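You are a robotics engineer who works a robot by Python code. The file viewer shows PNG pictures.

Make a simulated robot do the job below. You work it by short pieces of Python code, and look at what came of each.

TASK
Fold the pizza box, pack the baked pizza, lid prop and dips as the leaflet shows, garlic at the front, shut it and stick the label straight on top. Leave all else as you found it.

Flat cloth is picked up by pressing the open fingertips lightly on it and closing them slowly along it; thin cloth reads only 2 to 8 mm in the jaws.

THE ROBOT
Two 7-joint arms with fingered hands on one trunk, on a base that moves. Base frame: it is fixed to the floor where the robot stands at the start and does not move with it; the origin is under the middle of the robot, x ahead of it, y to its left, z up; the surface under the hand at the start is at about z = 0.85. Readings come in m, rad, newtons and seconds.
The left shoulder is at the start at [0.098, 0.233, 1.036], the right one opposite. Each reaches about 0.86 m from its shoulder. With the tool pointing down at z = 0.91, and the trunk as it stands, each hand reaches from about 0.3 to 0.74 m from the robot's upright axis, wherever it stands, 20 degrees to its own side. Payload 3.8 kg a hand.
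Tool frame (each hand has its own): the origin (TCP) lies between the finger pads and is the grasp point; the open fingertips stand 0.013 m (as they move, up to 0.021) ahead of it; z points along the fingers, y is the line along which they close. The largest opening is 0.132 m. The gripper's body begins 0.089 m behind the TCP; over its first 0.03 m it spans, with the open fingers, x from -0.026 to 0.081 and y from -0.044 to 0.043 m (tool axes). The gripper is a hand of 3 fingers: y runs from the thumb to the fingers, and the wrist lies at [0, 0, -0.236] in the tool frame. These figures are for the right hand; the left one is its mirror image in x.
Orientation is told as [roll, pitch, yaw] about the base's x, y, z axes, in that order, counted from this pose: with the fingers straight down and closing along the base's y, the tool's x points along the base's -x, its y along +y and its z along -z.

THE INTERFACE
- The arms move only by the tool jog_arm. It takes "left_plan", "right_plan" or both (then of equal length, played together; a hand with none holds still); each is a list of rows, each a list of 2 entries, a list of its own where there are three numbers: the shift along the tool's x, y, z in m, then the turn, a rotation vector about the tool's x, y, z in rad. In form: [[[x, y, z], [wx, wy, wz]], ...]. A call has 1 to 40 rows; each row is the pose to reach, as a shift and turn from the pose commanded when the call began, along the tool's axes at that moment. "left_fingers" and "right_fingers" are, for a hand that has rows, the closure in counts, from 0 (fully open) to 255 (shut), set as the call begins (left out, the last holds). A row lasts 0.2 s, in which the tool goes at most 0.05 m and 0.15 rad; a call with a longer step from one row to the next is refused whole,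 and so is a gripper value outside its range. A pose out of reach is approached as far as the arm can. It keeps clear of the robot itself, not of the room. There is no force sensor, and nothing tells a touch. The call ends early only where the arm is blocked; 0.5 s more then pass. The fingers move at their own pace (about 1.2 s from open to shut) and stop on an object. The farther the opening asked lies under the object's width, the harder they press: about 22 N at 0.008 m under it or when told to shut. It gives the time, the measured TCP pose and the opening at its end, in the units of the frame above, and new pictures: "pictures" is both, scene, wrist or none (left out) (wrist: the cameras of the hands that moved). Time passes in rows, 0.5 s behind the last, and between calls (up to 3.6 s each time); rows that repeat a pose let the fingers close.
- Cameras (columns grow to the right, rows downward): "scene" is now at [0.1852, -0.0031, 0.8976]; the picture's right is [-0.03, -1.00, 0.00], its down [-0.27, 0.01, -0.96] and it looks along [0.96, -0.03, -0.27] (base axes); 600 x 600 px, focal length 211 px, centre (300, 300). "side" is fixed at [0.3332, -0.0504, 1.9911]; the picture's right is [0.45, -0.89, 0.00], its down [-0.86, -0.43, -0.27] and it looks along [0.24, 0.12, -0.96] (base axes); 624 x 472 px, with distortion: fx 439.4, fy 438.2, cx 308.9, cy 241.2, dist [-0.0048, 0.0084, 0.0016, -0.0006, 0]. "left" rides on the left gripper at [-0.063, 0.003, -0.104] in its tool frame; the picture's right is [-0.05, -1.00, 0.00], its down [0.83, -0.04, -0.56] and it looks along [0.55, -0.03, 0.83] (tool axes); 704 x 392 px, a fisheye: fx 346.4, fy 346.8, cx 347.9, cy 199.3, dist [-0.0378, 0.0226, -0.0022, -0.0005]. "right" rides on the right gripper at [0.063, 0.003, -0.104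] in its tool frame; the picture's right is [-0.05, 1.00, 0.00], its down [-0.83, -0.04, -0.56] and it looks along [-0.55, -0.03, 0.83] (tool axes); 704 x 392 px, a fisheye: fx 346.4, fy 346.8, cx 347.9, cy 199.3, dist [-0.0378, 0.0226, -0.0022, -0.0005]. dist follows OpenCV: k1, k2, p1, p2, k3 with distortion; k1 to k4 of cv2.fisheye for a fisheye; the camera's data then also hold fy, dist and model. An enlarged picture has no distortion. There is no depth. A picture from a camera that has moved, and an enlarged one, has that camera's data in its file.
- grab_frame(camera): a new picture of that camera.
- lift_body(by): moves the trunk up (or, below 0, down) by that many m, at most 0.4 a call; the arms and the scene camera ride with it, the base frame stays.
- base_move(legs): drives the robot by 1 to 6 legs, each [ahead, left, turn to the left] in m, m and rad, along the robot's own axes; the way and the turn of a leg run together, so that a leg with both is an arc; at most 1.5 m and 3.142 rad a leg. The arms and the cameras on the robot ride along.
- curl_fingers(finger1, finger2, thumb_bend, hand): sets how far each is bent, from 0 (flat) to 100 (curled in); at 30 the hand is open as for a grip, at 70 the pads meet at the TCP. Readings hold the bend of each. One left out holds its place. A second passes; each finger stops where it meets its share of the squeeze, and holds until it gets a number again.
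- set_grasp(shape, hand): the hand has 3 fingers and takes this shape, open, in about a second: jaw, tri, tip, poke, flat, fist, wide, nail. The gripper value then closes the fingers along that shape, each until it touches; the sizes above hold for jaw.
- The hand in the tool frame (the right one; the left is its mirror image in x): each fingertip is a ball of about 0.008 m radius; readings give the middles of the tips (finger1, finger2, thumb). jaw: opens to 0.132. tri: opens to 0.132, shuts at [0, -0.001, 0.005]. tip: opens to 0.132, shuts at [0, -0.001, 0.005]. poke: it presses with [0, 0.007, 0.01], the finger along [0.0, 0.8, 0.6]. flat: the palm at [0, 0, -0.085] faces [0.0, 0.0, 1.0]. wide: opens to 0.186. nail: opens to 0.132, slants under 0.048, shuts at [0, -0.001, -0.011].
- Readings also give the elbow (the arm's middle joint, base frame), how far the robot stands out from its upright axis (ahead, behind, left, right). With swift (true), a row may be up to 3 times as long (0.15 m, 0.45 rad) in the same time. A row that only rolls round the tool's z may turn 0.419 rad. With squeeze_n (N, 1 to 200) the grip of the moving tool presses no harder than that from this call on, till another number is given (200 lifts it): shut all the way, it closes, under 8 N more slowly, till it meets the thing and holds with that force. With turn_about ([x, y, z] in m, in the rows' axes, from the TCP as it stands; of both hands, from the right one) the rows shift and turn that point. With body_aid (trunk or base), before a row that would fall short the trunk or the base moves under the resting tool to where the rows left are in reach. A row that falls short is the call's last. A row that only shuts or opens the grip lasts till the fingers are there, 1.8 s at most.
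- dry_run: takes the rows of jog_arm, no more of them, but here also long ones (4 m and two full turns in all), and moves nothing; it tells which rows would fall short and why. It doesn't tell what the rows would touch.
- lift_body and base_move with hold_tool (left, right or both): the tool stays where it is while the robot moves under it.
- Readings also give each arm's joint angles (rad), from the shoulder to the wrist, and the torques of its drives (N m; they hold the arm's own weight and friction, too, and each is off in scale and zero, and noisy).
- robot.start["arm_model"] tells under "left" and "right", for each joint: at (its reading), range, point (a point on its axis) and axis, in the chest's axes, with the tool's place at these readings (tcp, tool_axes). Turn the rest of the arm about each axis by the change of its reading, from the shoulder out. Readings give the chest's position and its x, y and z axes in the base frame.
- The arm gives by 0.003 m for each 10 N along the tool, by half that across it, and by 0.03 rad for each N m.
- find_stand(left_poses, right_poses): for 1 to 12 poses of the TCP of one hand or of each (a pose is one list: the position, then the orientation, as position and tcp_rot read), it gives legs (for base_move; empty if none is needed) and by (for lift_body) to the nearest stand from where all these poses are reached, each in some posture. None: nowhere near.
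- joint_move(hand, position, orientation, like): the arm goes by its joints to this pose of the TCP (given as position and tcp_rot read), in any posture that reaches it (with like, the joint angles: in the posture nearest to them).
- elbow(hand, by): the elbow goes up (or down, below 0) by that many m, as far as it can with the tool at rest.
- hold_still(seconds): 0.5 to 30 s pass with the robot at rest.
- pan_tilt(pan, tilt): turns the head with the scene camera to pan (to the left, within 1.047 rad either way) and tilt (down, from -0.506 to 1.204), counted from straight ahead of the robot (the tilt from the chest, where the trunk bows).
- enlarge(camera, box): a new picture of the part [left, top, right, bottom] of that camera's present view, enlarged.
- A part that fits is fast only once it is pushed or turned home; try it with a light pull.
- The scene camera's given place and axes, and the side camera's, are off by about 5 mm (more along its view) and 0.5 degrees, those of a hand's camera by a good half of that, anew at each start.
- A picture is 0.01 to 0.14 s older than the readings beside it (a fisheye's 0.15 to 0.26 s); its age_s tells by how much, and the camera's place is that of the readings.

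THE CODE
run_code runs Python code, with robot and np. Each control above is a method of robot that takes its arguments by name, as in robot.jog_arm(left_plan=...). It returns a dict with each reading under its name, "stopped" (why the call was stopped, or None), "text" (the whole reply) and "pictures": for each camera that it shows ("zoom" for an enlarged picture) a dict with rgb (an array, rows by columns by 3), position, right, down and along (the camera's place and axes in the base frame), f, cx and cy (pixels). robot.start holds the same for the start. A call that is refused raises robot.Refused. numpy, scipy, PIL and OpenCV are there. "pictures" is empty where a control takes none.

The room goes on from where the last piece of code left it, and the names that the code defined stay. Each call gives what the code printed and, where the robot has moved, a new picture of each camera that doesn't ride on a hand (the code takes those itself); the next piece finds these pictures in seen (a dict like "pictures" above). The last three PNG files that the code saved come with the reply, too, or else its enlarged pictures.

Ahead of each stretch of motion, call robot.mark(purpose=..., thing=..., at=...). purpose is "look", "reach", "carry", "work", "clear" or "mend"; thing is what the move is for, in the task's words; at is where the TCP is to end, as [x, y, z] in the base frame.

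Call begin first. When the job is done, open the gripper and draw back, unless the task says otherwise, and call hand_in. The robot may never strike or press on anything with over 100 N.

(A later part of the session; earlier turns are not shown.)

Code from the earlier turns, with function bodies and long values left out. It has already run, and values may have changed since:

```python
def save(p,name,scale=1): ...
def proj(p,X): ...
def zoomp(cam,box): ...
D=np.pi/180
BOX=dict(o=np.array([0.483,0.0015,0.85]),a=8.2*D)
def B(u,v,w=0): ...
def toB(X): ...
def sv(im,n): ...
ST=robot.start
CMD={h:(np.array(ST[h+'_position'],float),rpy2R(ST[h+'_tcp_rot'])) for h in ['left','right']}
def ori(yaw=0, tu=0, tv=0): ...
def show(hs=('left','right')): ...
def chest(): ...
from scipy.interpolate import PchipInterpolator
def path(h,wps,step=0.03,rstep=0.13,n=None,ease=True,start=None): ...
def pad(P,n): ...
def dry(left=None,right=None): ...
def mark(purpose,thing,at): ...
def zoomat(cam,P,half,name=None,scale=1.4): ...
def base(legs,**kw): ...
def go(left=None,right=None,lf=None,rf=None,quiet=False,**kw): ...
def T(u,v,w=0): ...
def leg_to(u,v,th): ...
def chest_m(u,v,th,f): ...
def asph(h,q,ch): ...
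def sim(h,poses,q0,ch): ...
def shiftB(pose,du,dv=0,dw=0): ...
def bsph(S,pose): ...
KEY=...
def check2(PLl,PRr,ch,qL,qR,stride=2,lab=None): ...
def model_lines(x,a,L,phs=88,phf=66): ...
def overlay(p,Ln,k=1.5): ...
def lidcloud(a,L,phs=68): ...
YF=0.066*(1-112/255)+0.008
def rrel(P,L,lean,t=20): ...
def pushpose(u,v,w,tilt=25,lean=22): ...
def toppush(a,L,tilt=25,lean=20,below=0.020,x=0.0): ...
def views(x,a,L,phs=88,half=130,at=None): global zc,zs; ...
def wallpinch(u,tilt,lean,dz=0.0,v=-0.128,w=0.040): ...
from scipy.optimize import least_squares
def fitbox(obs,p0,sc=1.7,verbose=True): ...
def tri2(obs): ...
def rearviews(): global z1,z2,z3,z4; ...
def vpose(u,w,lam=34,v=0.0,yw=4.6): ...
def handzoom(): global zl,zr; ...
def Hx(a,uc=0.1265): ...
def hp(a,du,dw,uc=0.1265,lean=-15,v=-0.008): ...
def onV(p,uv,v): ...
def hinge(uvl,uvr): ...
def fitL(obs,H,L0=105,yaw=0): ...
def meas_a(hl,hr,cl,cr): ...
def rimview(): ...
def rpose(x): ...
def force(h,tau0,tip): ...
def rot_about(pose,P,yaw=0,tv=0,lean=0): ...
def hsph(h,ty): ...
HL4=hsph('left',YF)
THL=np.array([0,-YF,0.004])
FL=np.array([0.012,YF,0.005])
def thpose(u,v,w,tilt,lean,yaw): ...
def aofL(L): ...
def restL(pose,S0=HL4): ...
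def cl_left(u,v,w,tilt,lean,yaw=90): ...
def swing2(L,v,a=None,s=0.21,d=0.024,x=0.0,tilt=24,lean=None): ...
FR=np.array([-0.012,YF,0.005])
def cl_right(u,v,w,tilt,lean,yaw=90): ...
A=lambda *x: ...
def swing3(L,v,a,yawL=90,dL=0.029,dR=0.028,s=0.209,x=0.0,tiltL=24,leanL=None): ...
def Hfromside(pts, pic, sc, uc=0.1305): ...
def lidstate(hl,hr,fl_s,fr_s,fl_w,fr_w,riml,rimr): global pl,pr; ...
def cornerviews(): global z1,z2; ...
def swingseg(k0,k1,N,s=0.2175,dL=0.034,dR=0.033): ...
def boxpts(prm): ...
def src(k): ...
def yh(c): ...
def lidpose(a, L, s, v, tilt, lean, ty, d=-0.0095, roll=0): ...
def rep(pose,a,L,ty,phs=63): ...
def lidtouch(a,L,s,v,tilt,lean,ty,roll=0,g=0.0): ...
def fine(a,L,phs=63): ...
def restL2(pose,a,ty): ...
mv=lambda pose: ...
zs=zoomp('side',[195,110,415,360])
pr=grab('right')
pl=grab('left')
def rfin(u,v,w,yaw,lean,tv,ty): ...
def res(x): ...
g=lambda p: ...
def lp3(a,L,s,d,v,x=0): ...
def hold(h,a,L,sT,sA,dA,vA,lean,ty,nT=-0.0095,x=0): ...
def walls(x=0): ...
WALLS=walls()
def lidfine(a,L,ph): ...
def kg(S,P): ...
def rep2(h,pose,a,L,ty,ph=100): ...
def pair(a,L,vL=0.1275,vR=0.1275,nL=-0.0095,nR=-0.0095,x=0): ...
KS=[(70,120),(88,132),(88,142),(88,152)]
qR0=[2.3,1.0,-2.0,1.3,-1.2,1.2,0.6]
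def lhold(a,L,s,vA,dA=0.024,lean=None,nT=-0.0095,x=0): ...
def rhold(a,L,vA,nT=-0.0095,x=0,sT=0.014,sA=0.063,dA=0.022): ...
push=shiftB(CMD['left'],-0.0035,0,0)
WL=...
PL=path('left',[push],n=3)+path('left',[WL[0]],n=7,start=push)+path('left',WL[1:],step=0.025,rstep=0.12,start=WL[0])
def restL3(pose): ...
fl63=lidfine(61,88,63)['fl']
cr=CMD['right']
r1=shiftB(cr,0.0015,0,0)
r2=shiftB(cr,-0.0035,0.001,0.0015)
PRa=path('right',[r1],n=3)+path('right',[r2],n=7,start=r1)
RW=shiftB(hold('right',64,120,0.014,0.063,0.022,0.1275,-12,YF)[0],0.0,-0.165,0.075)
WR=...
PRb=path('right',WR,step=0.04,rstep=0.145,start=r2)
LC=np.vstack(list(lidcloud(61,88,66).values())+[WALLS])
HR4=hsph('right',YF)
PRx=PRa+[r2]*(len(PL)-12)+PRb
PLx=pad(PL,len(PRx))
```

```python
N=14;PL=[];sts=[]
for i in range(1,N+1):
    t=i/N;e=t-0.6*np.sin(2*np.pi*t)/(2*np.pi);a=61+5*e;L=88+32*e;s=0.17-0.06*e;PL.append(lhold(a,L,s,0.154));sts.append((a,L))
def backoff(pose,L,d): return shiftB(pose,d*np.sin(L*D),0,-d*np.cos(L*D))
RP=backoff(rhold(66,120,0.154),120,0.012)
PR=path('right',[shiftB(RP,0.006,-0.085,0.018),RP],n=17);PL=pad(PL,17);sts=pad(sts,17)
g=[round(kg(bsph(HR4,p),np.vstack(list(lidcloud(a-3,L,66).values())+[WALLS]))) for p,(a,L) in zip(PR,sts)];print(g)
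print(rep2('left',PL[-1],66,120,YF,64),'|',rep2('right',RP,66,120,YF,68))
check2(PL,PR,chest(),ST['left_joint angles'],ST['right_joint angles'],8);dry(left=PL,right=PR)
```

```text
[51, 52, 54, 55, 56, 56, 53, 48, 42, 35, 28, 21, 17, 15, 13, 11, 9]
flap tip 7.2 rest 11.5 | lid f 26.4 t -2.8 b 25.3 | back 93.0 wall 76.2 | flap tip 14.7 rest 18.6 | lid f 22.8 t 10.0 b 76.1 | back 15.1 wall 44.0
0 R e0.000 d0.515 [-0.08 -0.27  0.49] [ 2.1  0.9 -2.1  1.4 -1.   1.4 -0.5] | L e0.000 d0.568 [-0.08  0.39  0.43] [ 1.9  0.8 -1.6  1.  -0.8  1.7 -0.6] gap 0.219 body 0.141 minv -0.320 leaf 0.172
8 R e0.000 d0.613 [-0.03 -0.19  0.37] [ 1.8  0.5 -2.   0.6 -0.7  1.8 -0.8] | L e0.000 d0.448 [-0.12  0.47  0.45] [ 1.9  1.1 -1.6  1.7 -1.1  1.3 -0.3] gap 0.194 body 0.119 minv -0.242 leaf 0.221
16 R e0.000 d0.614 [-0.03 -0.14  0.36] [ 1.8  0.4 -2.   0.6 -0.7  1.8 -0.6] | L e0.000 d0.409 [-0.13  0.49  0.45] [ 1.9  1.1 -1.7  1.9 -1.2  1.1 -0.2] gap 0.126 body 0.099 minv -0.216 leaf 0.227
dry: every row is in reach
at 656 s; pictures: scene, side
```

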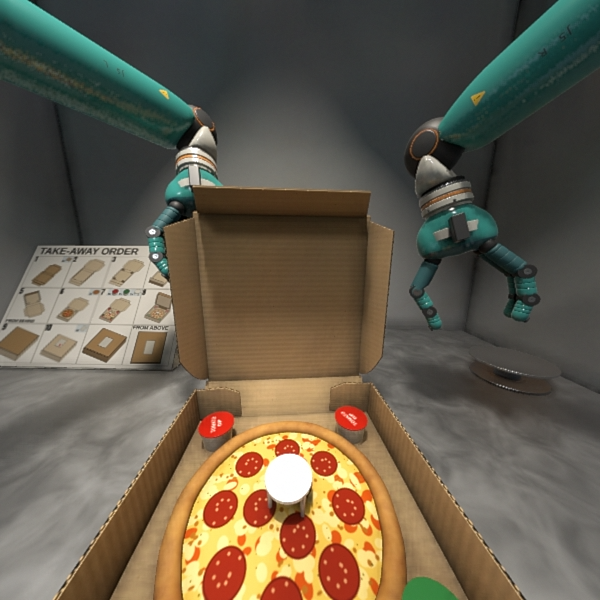

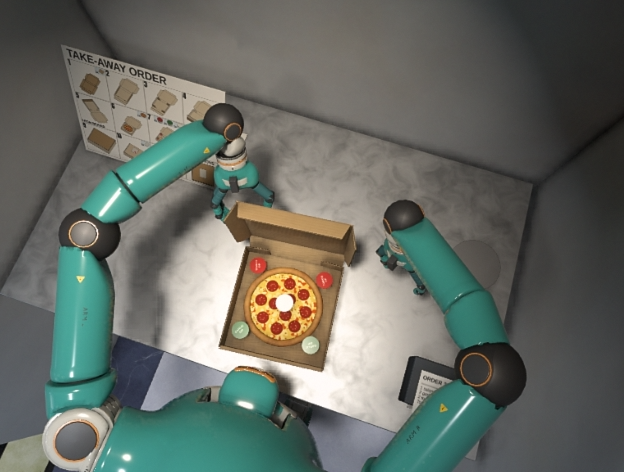

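```python
def rhold(a,L,vA,nT=-0.0095,x=0,sT=0.014,sA=0.063,dA=0.022):
    return hold('right',a,L,sT,sA,dA,vA,np.interp(L,[120,132,152,168],[-27,-18,-3,8]),YF,nT,x)[0]
RP=backoff(rhold(66,120,0.154),120,0.012)
PR=path('right',[shiftB(RP,0.0,-0.09,0.018),RP],n=17)
def armB(h,q):
    S=asph(h,q,chest());return np.c_[np.array([toB(T(*s[:3])) for s in S]),S[:,3]]
qs=sim('right',PR,ST['right_joint angles'],chest())
ga=[round(kg(armB('right',q[0]),np.vstack(list(lidcloud(a,L,66).values())))) for q,(a,L) in zip(qs,sts)];print(ga)
g=[round(kg(bsph(HR4,p),np.vstack(list(lidcloud(a-3,L,66).values())+[WALLS]))) for p,(a,L) in zip(PR,sts)];print(g)
assert min(ga)>15 and min(g)>5
mark('work','lid of the pizza box',PL[-1][0])
go(left=PL,right=PR)
views(0,66,120,66,at=(0.09,0,0.10),half=150)
```

```text
[65, 64, 66, 73, 81, 88, 94, 97, 95, 94, 93, 90, 86, 83, 78, 74, 70]
[49, 50, 50, 50, 50, 51, 47, 42, 35, 28, 21, 15, 13, 12, 11, 10, 8]
left B [ 95.3 114.1 146.3] err [ 0.3  0.3 -1.8] roterr [ 0.1  0.1 -0.1] w 0.0745 elb [-45. 416. 447.] q [ 1.9   1.13 -1.65  1.91 -1.24  1.12 -0.23]
    tips(B) [[99.3, 158.3, 131.4], [77.0, 154.7, 131.9], [104.2, 68.5, 151.1]] tq [15.0, 3.11, 4.47, 0.82, -0.29, -0.1, -0.2]
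right B [ 143.5 -120.9   89.1] err [ 0.2  1.4 -0.2] roterr [-0.   0.1  0.1] w 0.0737 elb [ -14. -231.  380.] q [ 1.86  0.42 -1.98  0.76 -0.73  1.68 -0.55]
    tips(B) [[129.5, -165.1, 91.3], [111.0, -153.3, 101.1], [163.4, -81.9, 73.9]] tq [18.0, 5.98, 3.55, -2.67, 0.17, 0.3, 0.01]
at 659 s; pictures: scene, side, a.png, b.png, c.png
```

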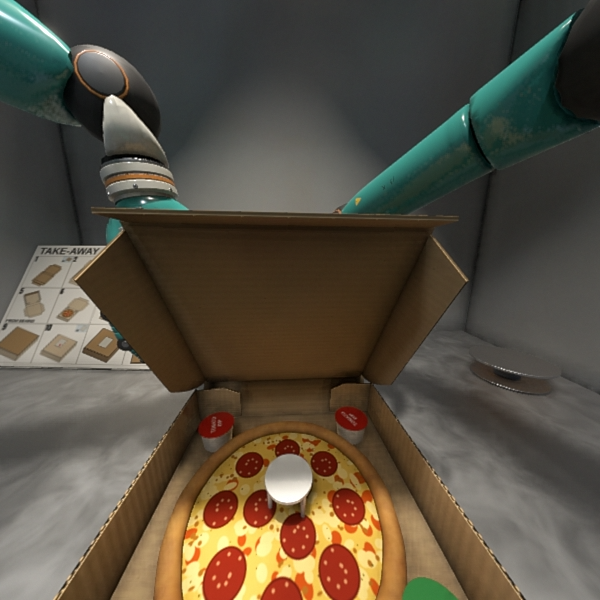

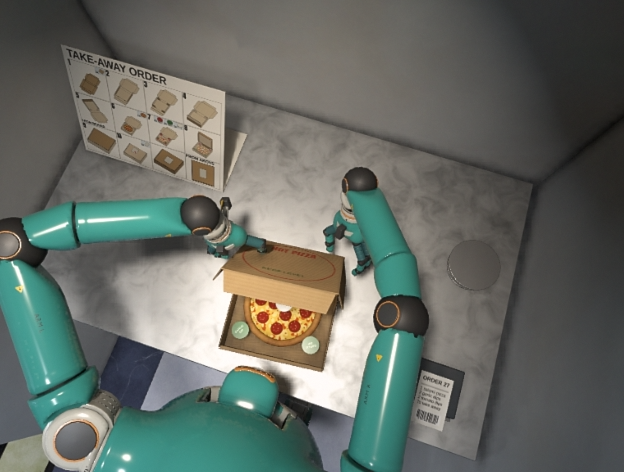

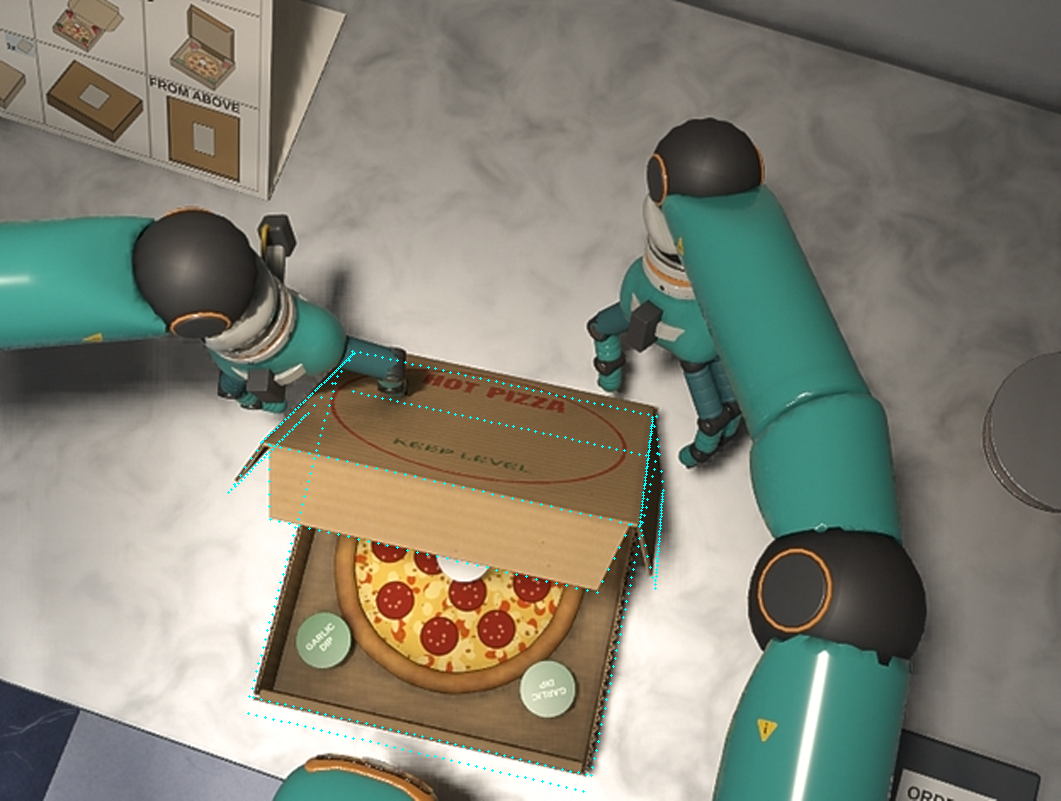

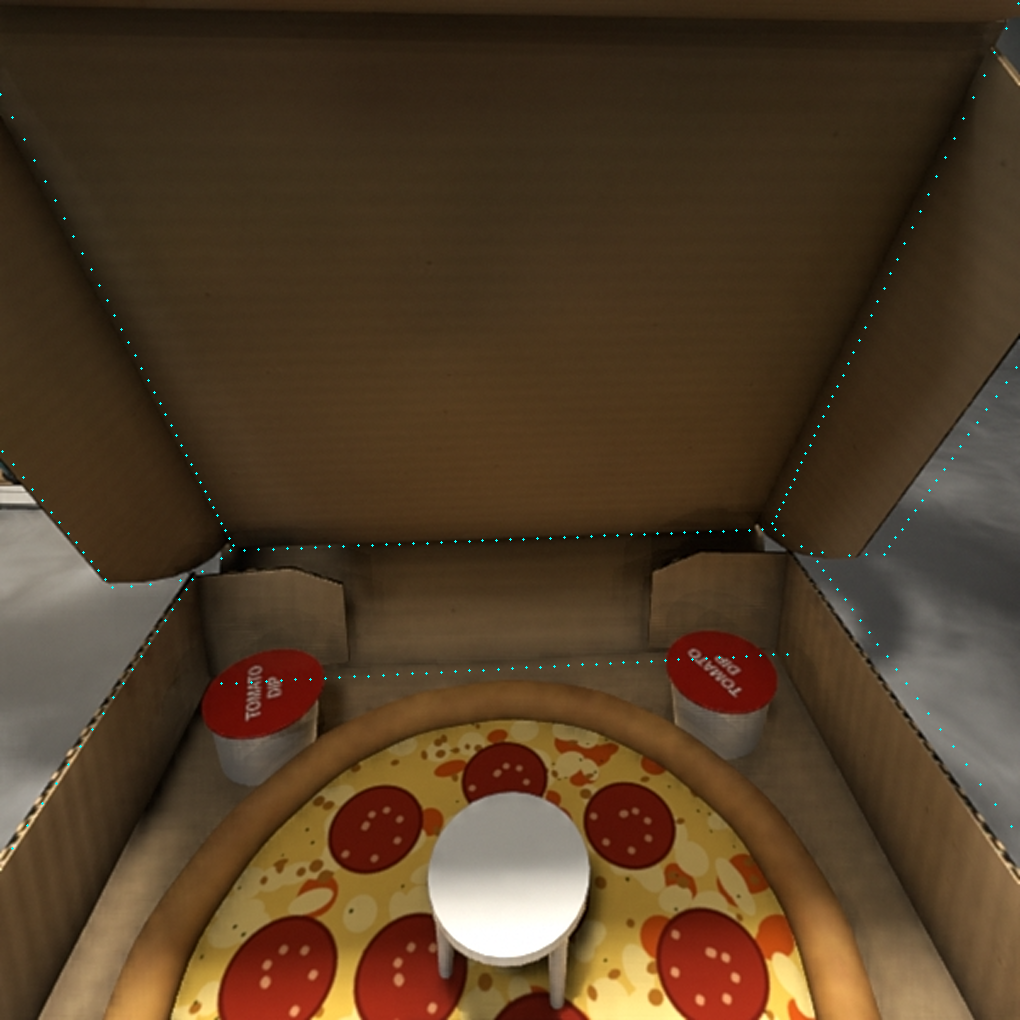

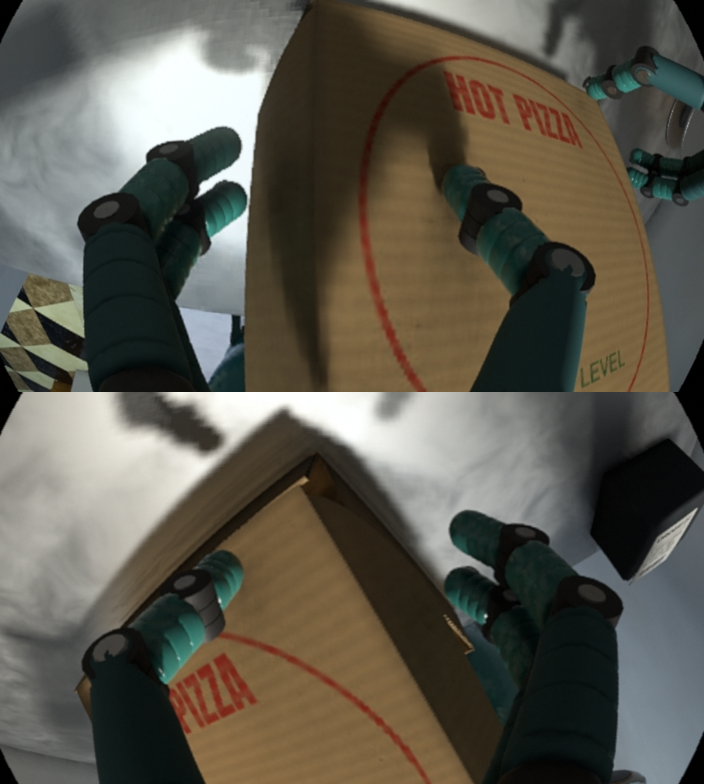

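```python
def gam(p,g=0.6):
    q=dict(p);q['rgb']=np.clip(255*(p['rgb']/255.)**g*1.1,0,255).astype(np.uint8);return q
def hviews(x,a,L,ph):
    global pl,pr
    pl=zoomp('left',[170,0,562,392]);pr=zoomp('right',[150,0,542,392])
    sv(overlay(gam(pl),model_lines(x,a,L,ph),1.5),'a.png');sv(overlay(gam(pr),model_lines(x,a,L,ph),1.5),'b.png')
hviews(0,66,120,67)
z1=zoomat('scene',B(0.12,0.115,0.055),26);z2=zoomat('scene',B(0.12,-0.115,0.055),26);sv(np.hstack([gam(z1,0.5)['rgb'],gam(z2,0.5)['rgb']]),'c.png')
```

```text
at 659 s; pictures: a.png, b.png, c.png
```

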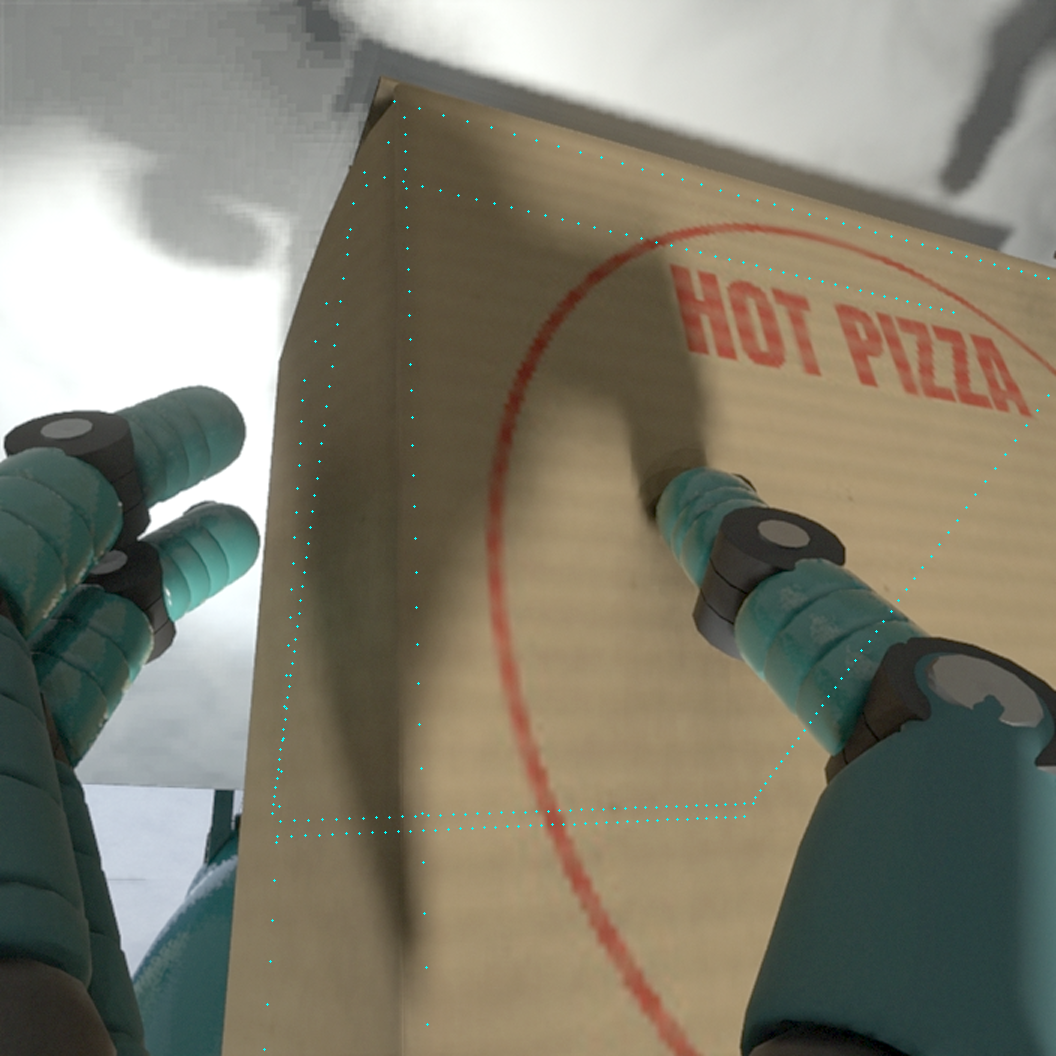

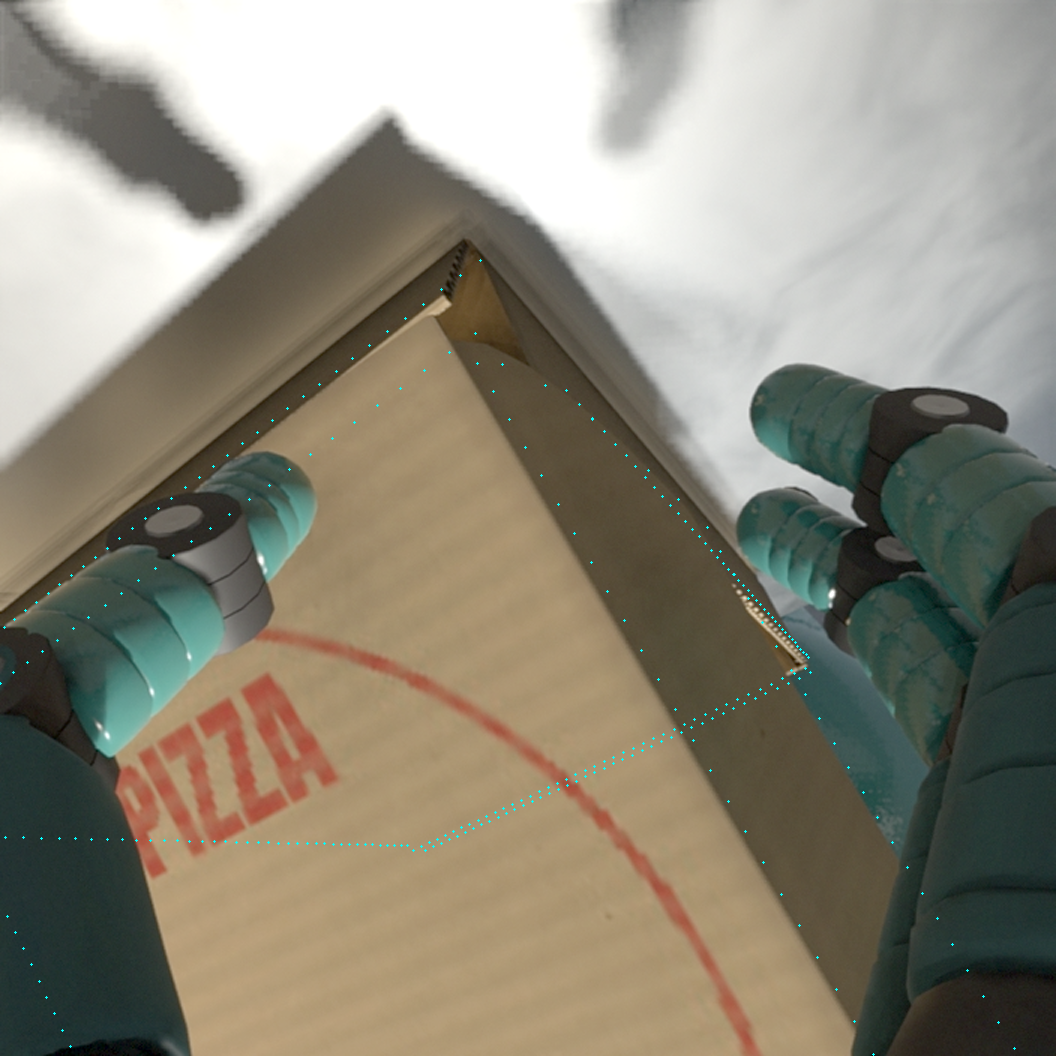

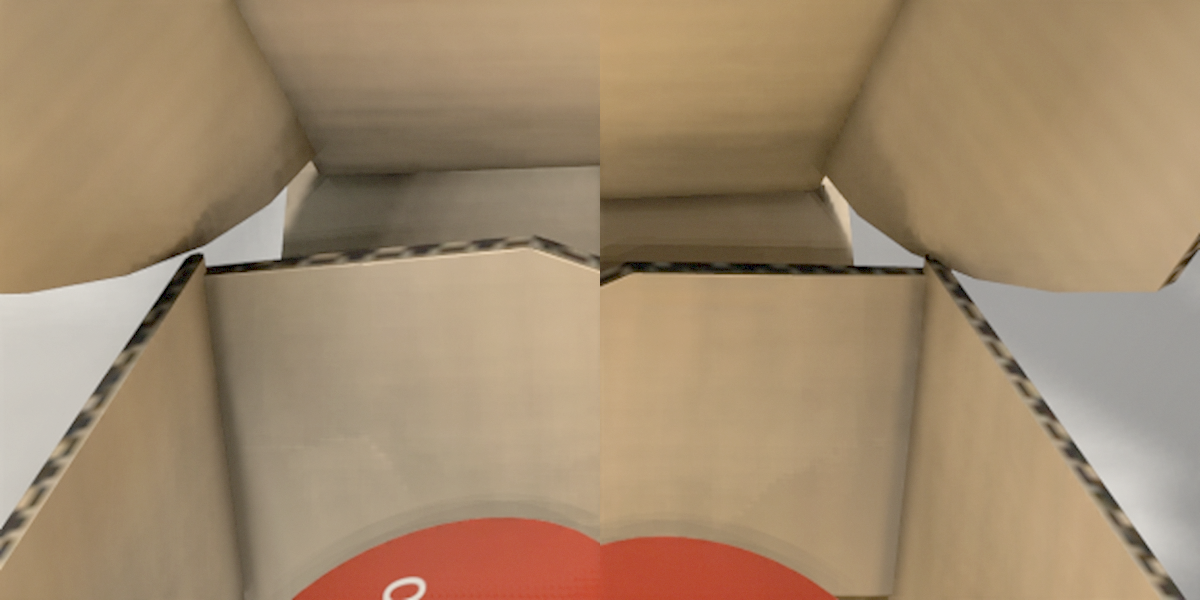

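```python
BOX['o']=B(0,0.002,0)
tl0=list(ST['left_joint torques']);tr0=list(ST['right_joint torques'])
R1=rhold(68,118.5,0.1425,nT=-0.014,dA=0.021);R2=rhold(69,118,0.1235,nT=-0.0135)
L1=lhold(69,118,0.112,0.150);L2=lhold(69,118,0.112,0.1235)
PR=path('right',[R1],n=4)+path('right',[R2],n=8,start=R1)
PL=path('left',[L1],n=4)+path('left',[L2],n=8,start=L1)
mark('work',"lid's side flaps",R2[0])
go(left=PL,right=PR);print(ST['left_fingertips'],ST['right_fingertips'],force('left',tl0,FL)[0],force('right',tr0,FR)[0])
def cv3(x,a,L,ph):
    global z1,z2,zs,pl,pr
    pl=zoomp('left',[170,0,562,392]);pr=zoomp('right',[150,0,542,392])
    sv(np.hstack([overlay(gam(pl),model_lines(x,a,L,ph),1.0),overlay(gam(pr),model_lines(x,a,L,ph),1.0)]),'a.png')
    zs=zoomp('side',[195,190,415,380]);sv(overlay(zs,model_lines(x,a,L,ph),1.5),'b.png')
    z1=zoomat('scene',B(0.10,0.115,0.06),34);z2=zoomat('scene',B(0.10,-0.115,0.06),34);sv(np.hstack([gam(z1,0.5)['rgb'],gam(z2,0.5)['rgb']]),'c.png')
cv3(0,69,118,100)
```

```text
left B [ 96.4  84.8 152.7] err [ 1.5  1.5 -0.2] roterr [ 0.2 -0.   0.1] w 0.0778 elb [-32. 393. 448.] q [ 1.92  1.05 -1.63  1.86 -1.21  1.15 -0.2 ]
    tips(B) [[99.9, 130.2, 138.0], [74.7, 128.0, 138.7], [105.6, 39.2, 157.0]] tq [16.35, 1.57, 5.57, 1.82, 0.13, -1.28, -0.25]
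right B [133.5 -94.1  84.5] err [ 0.5 -1.1 -1.7] roterr [ 0.2 -0.1  0.2] w 0.0748 elb [ -15. -223.  384.] q [ 1.89  0.4  -2.01  0.81 -0.67  1.62 -0.47]
    tips(B) [[118.0, -137.8, 86.4], [100.3, -126.9, 96.6], [154.9, -55.8, 69.5]] tq [18.0, 3.37, 5.49, -2.83, 1.28, -0.15, 0.08]
[[-0.0125, 0.0458, 0.0057], [0.0127, 0.0483, 0.0056], [-0.0005, -0.0465, 0.0044]] [[0.0122, 0.0445, 0.0053], [-0.0108, 0.0469, 0.0042], [0.0001, -0.0462, 0.0037]] [-0.5 -5.1 -0.5] [-0.1  5.2  0.2]
at 662 s; pictures: scene, side, a.png, b.png, c.png
```

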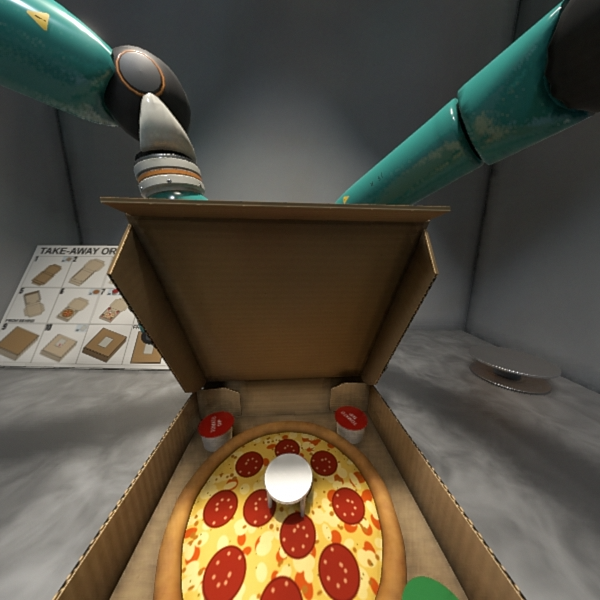

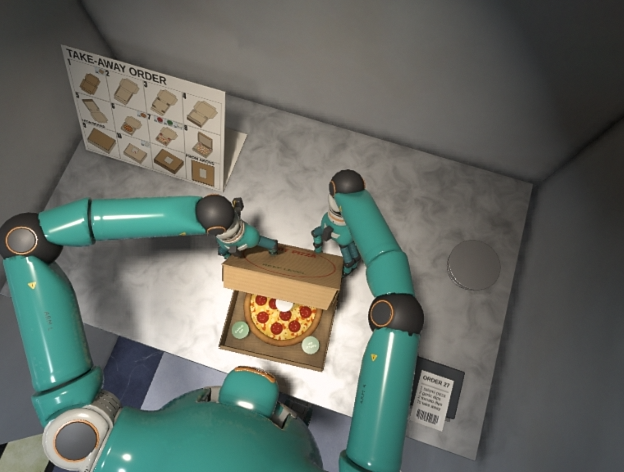

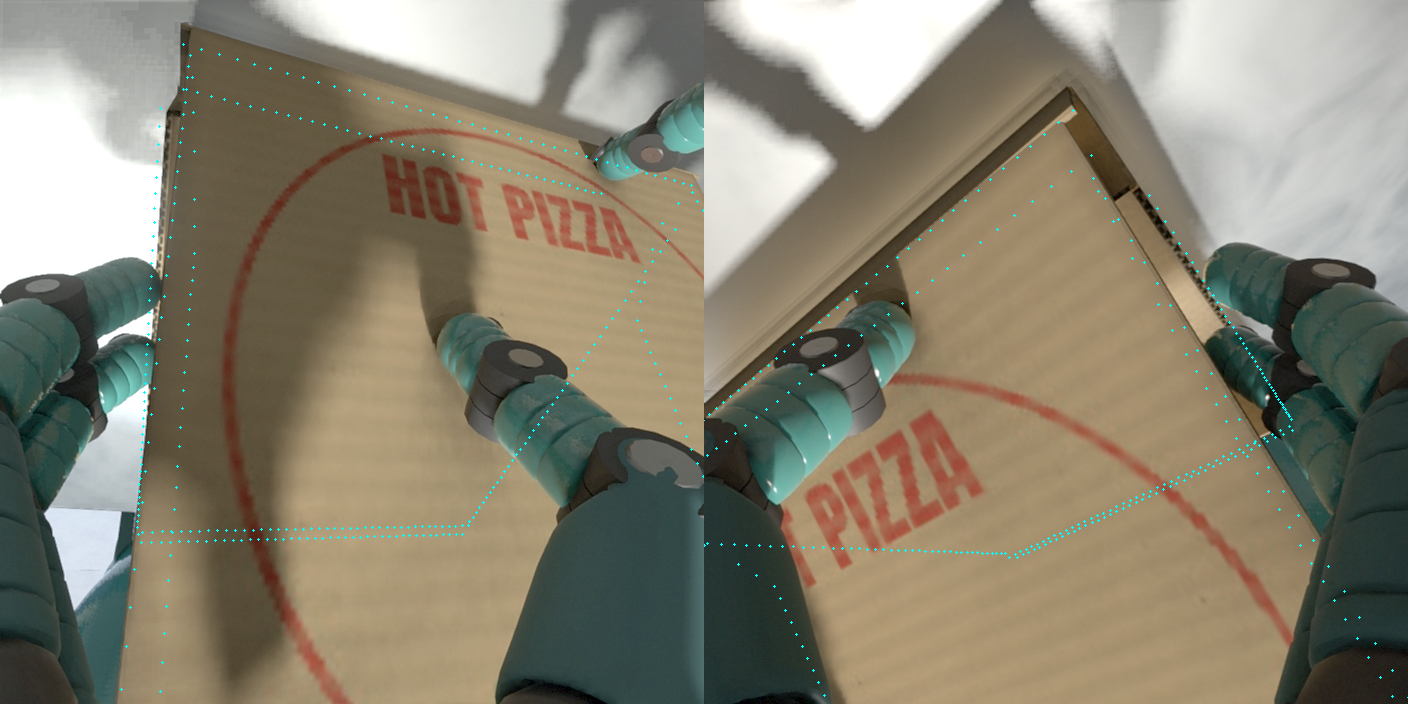

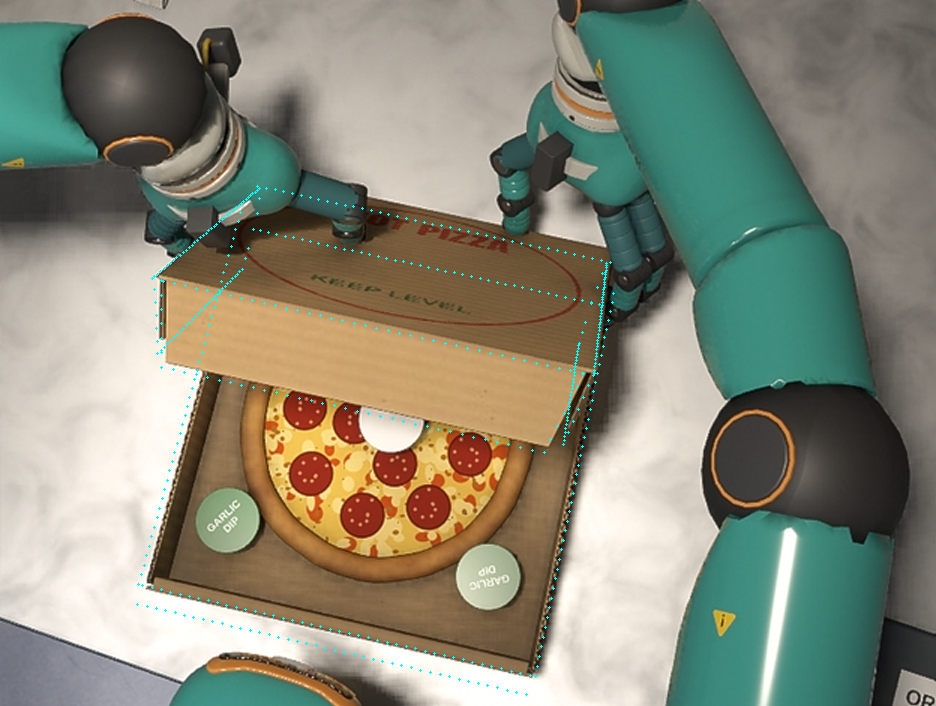

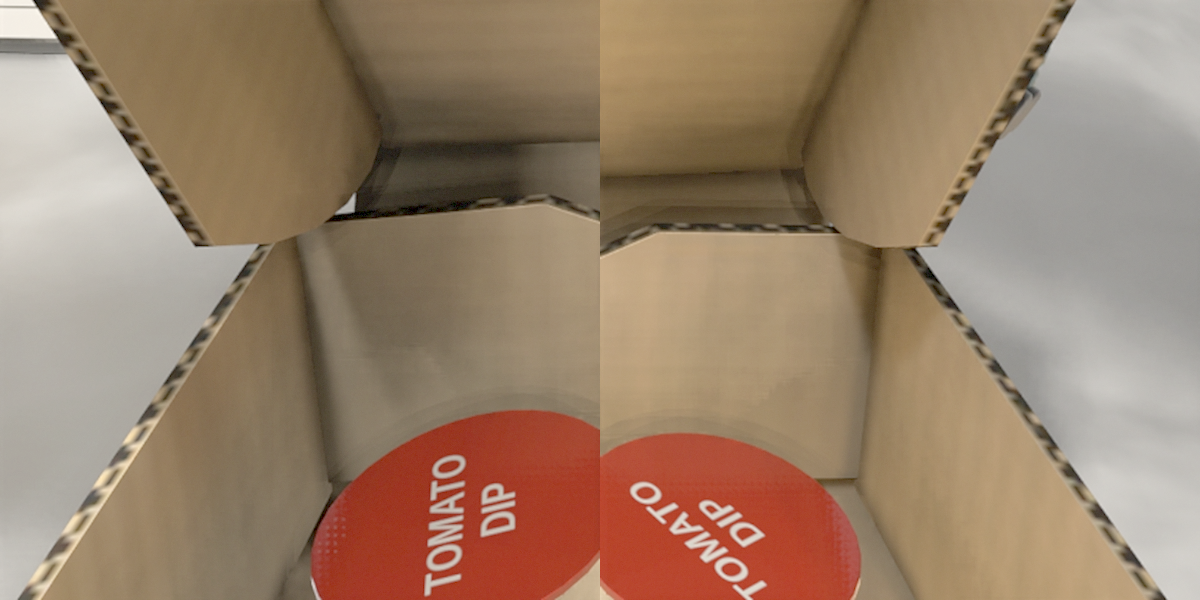

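```python
def flapang(z,uv,a,L,sg,s=0.055):
    f=lambda x:(proj(z,B(*lp3(a,L,x[1],0.045*np.sin(x[0]*D),sg*(0.1225+0.045*np.cos(x[0]*D))+0.002)))[0]-A(*uv));r=least_squares(f,[95,s]);return r.x.round(3)
print(flapang(z1,(202,245),69,118,1),flapang(z2,(333,245),69,118,-1))
def lhold2(a,L,vA,dsT,s=0.112,dA=0.024,x=0,nT=-0.0095):
    return hold('left',a,L,s+dsT,s,dA,vA,np.interp(L,[88,112,120,132,152,168],[-23,-5,1,6,8,6]),YF,nT,x)[0]
def both(k):
    a,L,x,vL,vR,dsT,nT,du,dw=k
    return lhold2(a,L,vL,dsT,x=x),shiftB(rhold(a,L,vR,nT=nT,x=x),du,0,dw)
def run_keys(keys,ns):
    global KEY
    PL=[];PR=[];ks=[np.array(KEY,float)]+[np.array(k,float) for k in keys];tt=np.r_[0,np.cumsum(ns)];N=int(tt[-1]);f=PchipInterpolator(tt,np.array(ks))
    for i in range(1,N+1):
        t=i/N;e=t-0.5*np.sin(2*np.pi*t)/(2*np.pi);l,r=both(f(e*N));PL.append(l);PR.append(r)
    go(left=PL,right=PR);KEY=list(ks[-1]);print(ST['left_fingertips'],ST['right_fingertips'],force('left',tl0,FL)[0],force('right',tr0,A(0,-0.02,0.004))[0])
KEY=[69,118,0,0.1235,0.1235,0.002,-0.0135,0,0]
mark('work',"lid and back wall of the pizza box",both([88,152,0,0.1235,0.1235,0,-0.008,0,0])[1][0])
run_keys([[70,119,0,0.123,0.1235,-0.002,-0.009,-0.0005,-0.001],[79,123,0,0.1225,0.1235,-0.005,-0.0075,-0.002,-0.004]],[4,7])
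cv3(0,79,123,100)
```

```text
[96.502  0.057] [103.116   0.055]
left B [ 78.8  82.2 146.7] err [-0.5 -0.1 -0.7] roterr [ 0.3  0.1 -0. ] w 0.0751 elb [-32. 388. 456.] q [ 1.96  1.03 -1.66  1.95 -1.29  1.14 -0.04]
    tips(B) [[80.2, 129.6, 135.2], [56.2, 129.9, 133.8], [88.6, 41.4, 148.9]] tq [15.77, 1.52, 5.26, 1.25, -0.16, -1.35, -0.3]
right B [120.4 -93.1  85.3] err [ 3.6 -1.9  3.9] roterr [ 0.4 -0.9 -0.7] w 0.0736 elb [ -19. -239.  407.] q [ 1.94  0.47 -2.01  1.02 -0.71  1.5  -0.42]
    tips(B) [[106.6, -137.5, 86.5], [87.7, -124.4, 95.2], [140.8, -52.9, 70.6]] tq [13.37, 0.65, 4.38, 0.24, 1.33, 0.51, -0.08]
[[-0.0115, 0.0472, 0.0051], [0.0119, 0.0528, 0.0055], [-0.0008, -0.0418, 0.0037]] [[0.0122, 0.0445, 0.0053], [-0.0124, 0.0444, 0.0048], [-0.0004, -0.0472, 0.0044]] [ 0.4 -4.9 -1.8] [-6.3  4.8 -7.3]
at 665 s; pictures: scene, side, a.png, b.png, c.png
```

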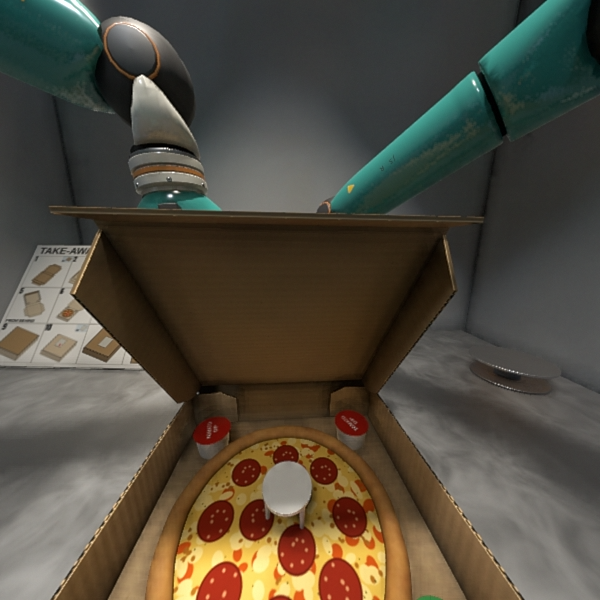

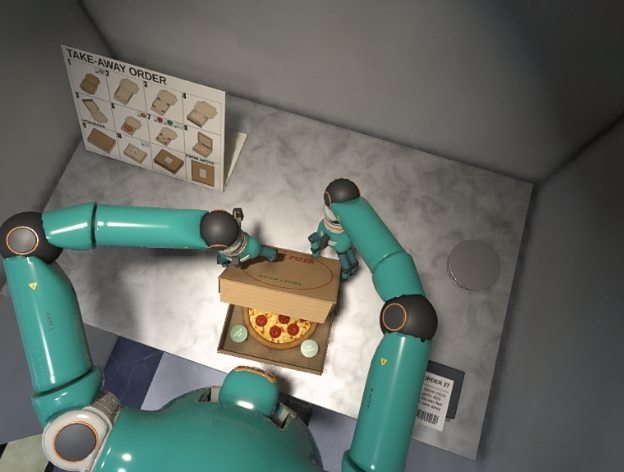

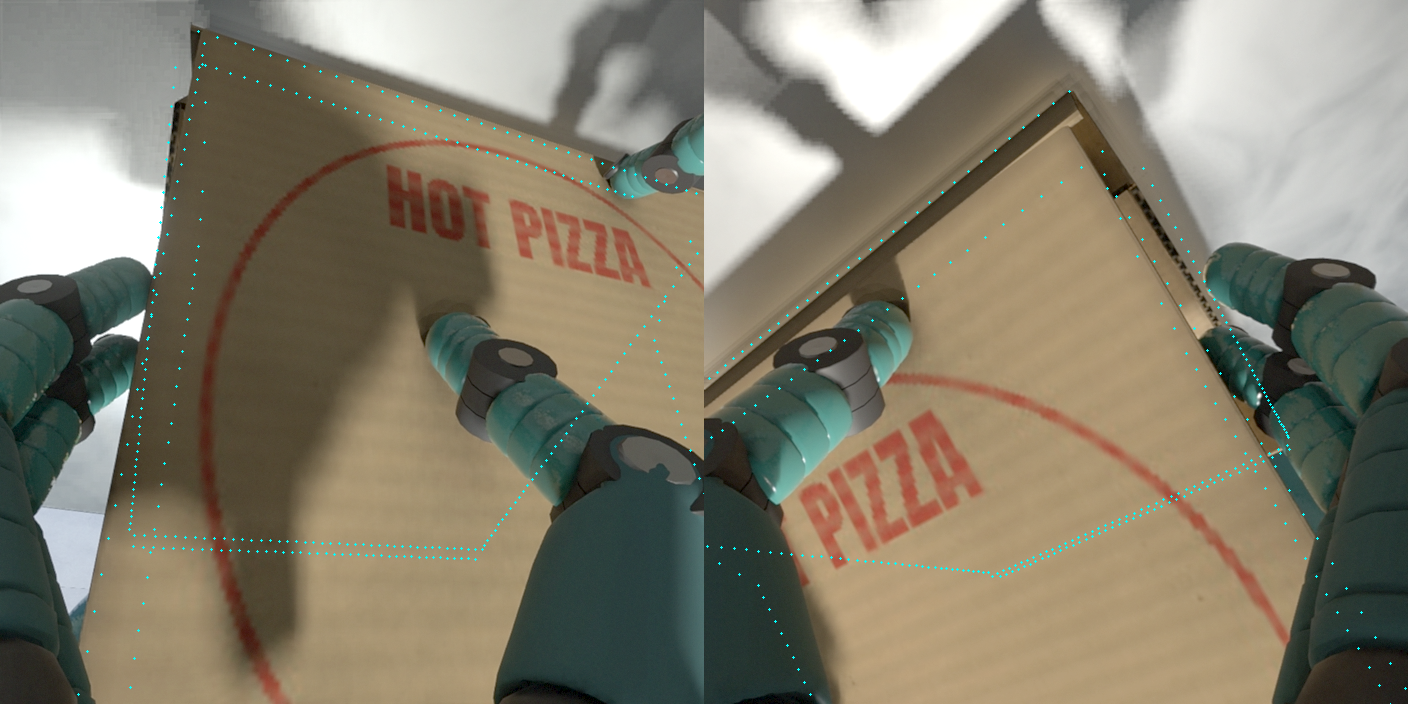

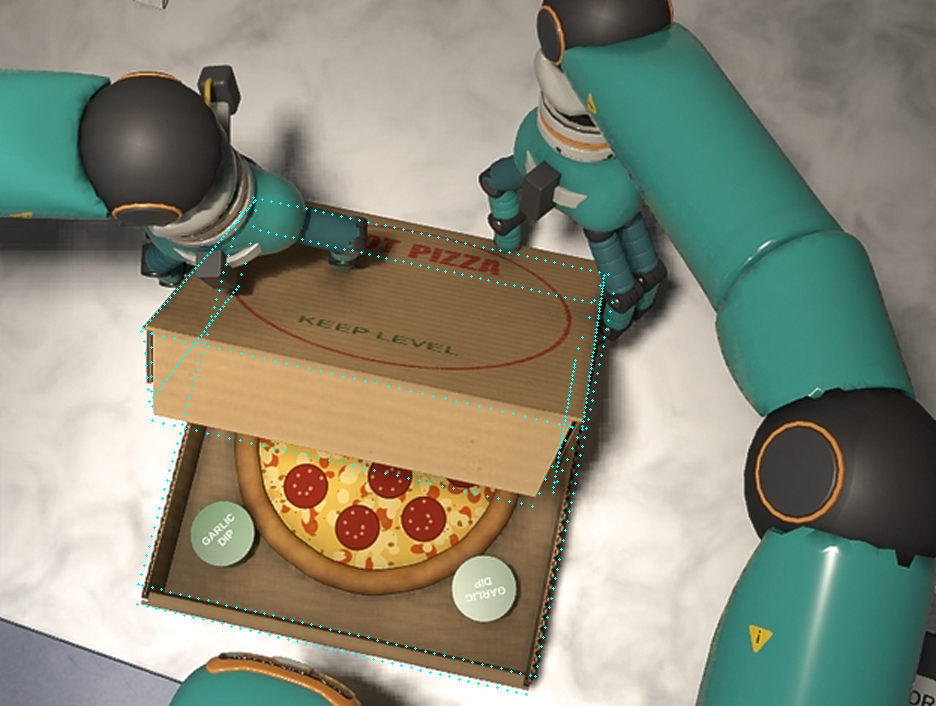

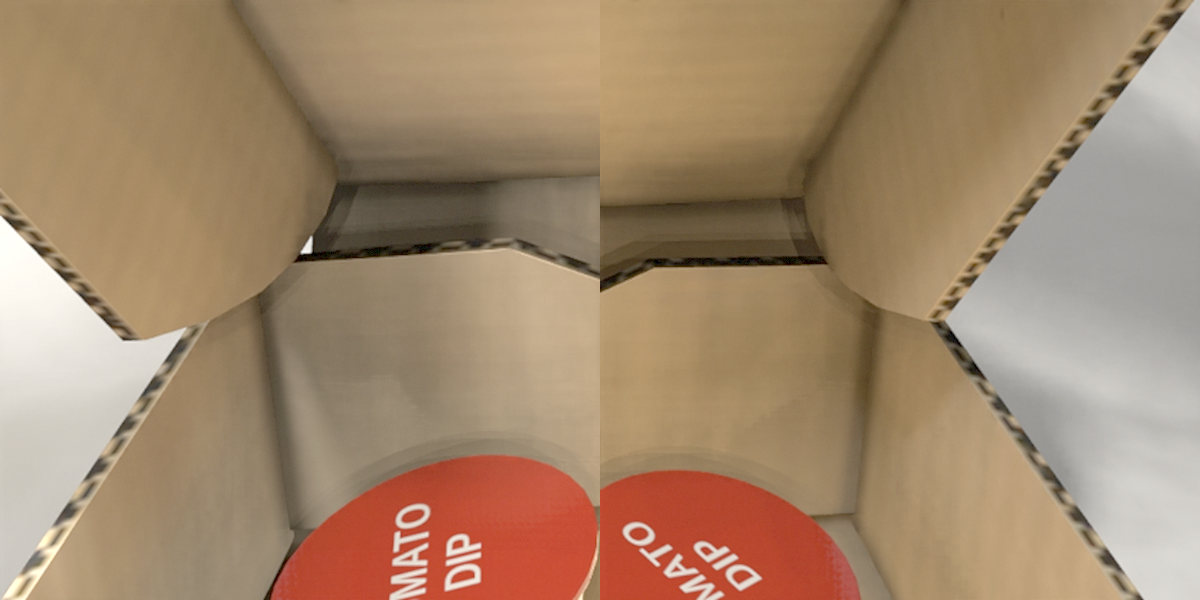

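```python
zr=zoomat('right',B(0.135,-0.122,0.052),50);zl=zoomat('left',B(0.135,0.122,0.052),50)
sv(np.hstack([gam(zl,0.55)['rgb'],gam(zr,0.55)['rgb']]),'a.png')
z1=zoomat('scene',B(0.115,0.12,0.055),14);z2=zoomat('scene',B(0.115,-0.115,0.055),14);sv(np.hstack([gam(z1,0.45)['rgb'],gam(z2,0.45)['rgb']]),'b.png')
zs=zoomp('side',[205,225,365,385]);save(zs,'c.png',1.5)
```

```text
at 665 s; pictures: a.png, b.png, c.png
```

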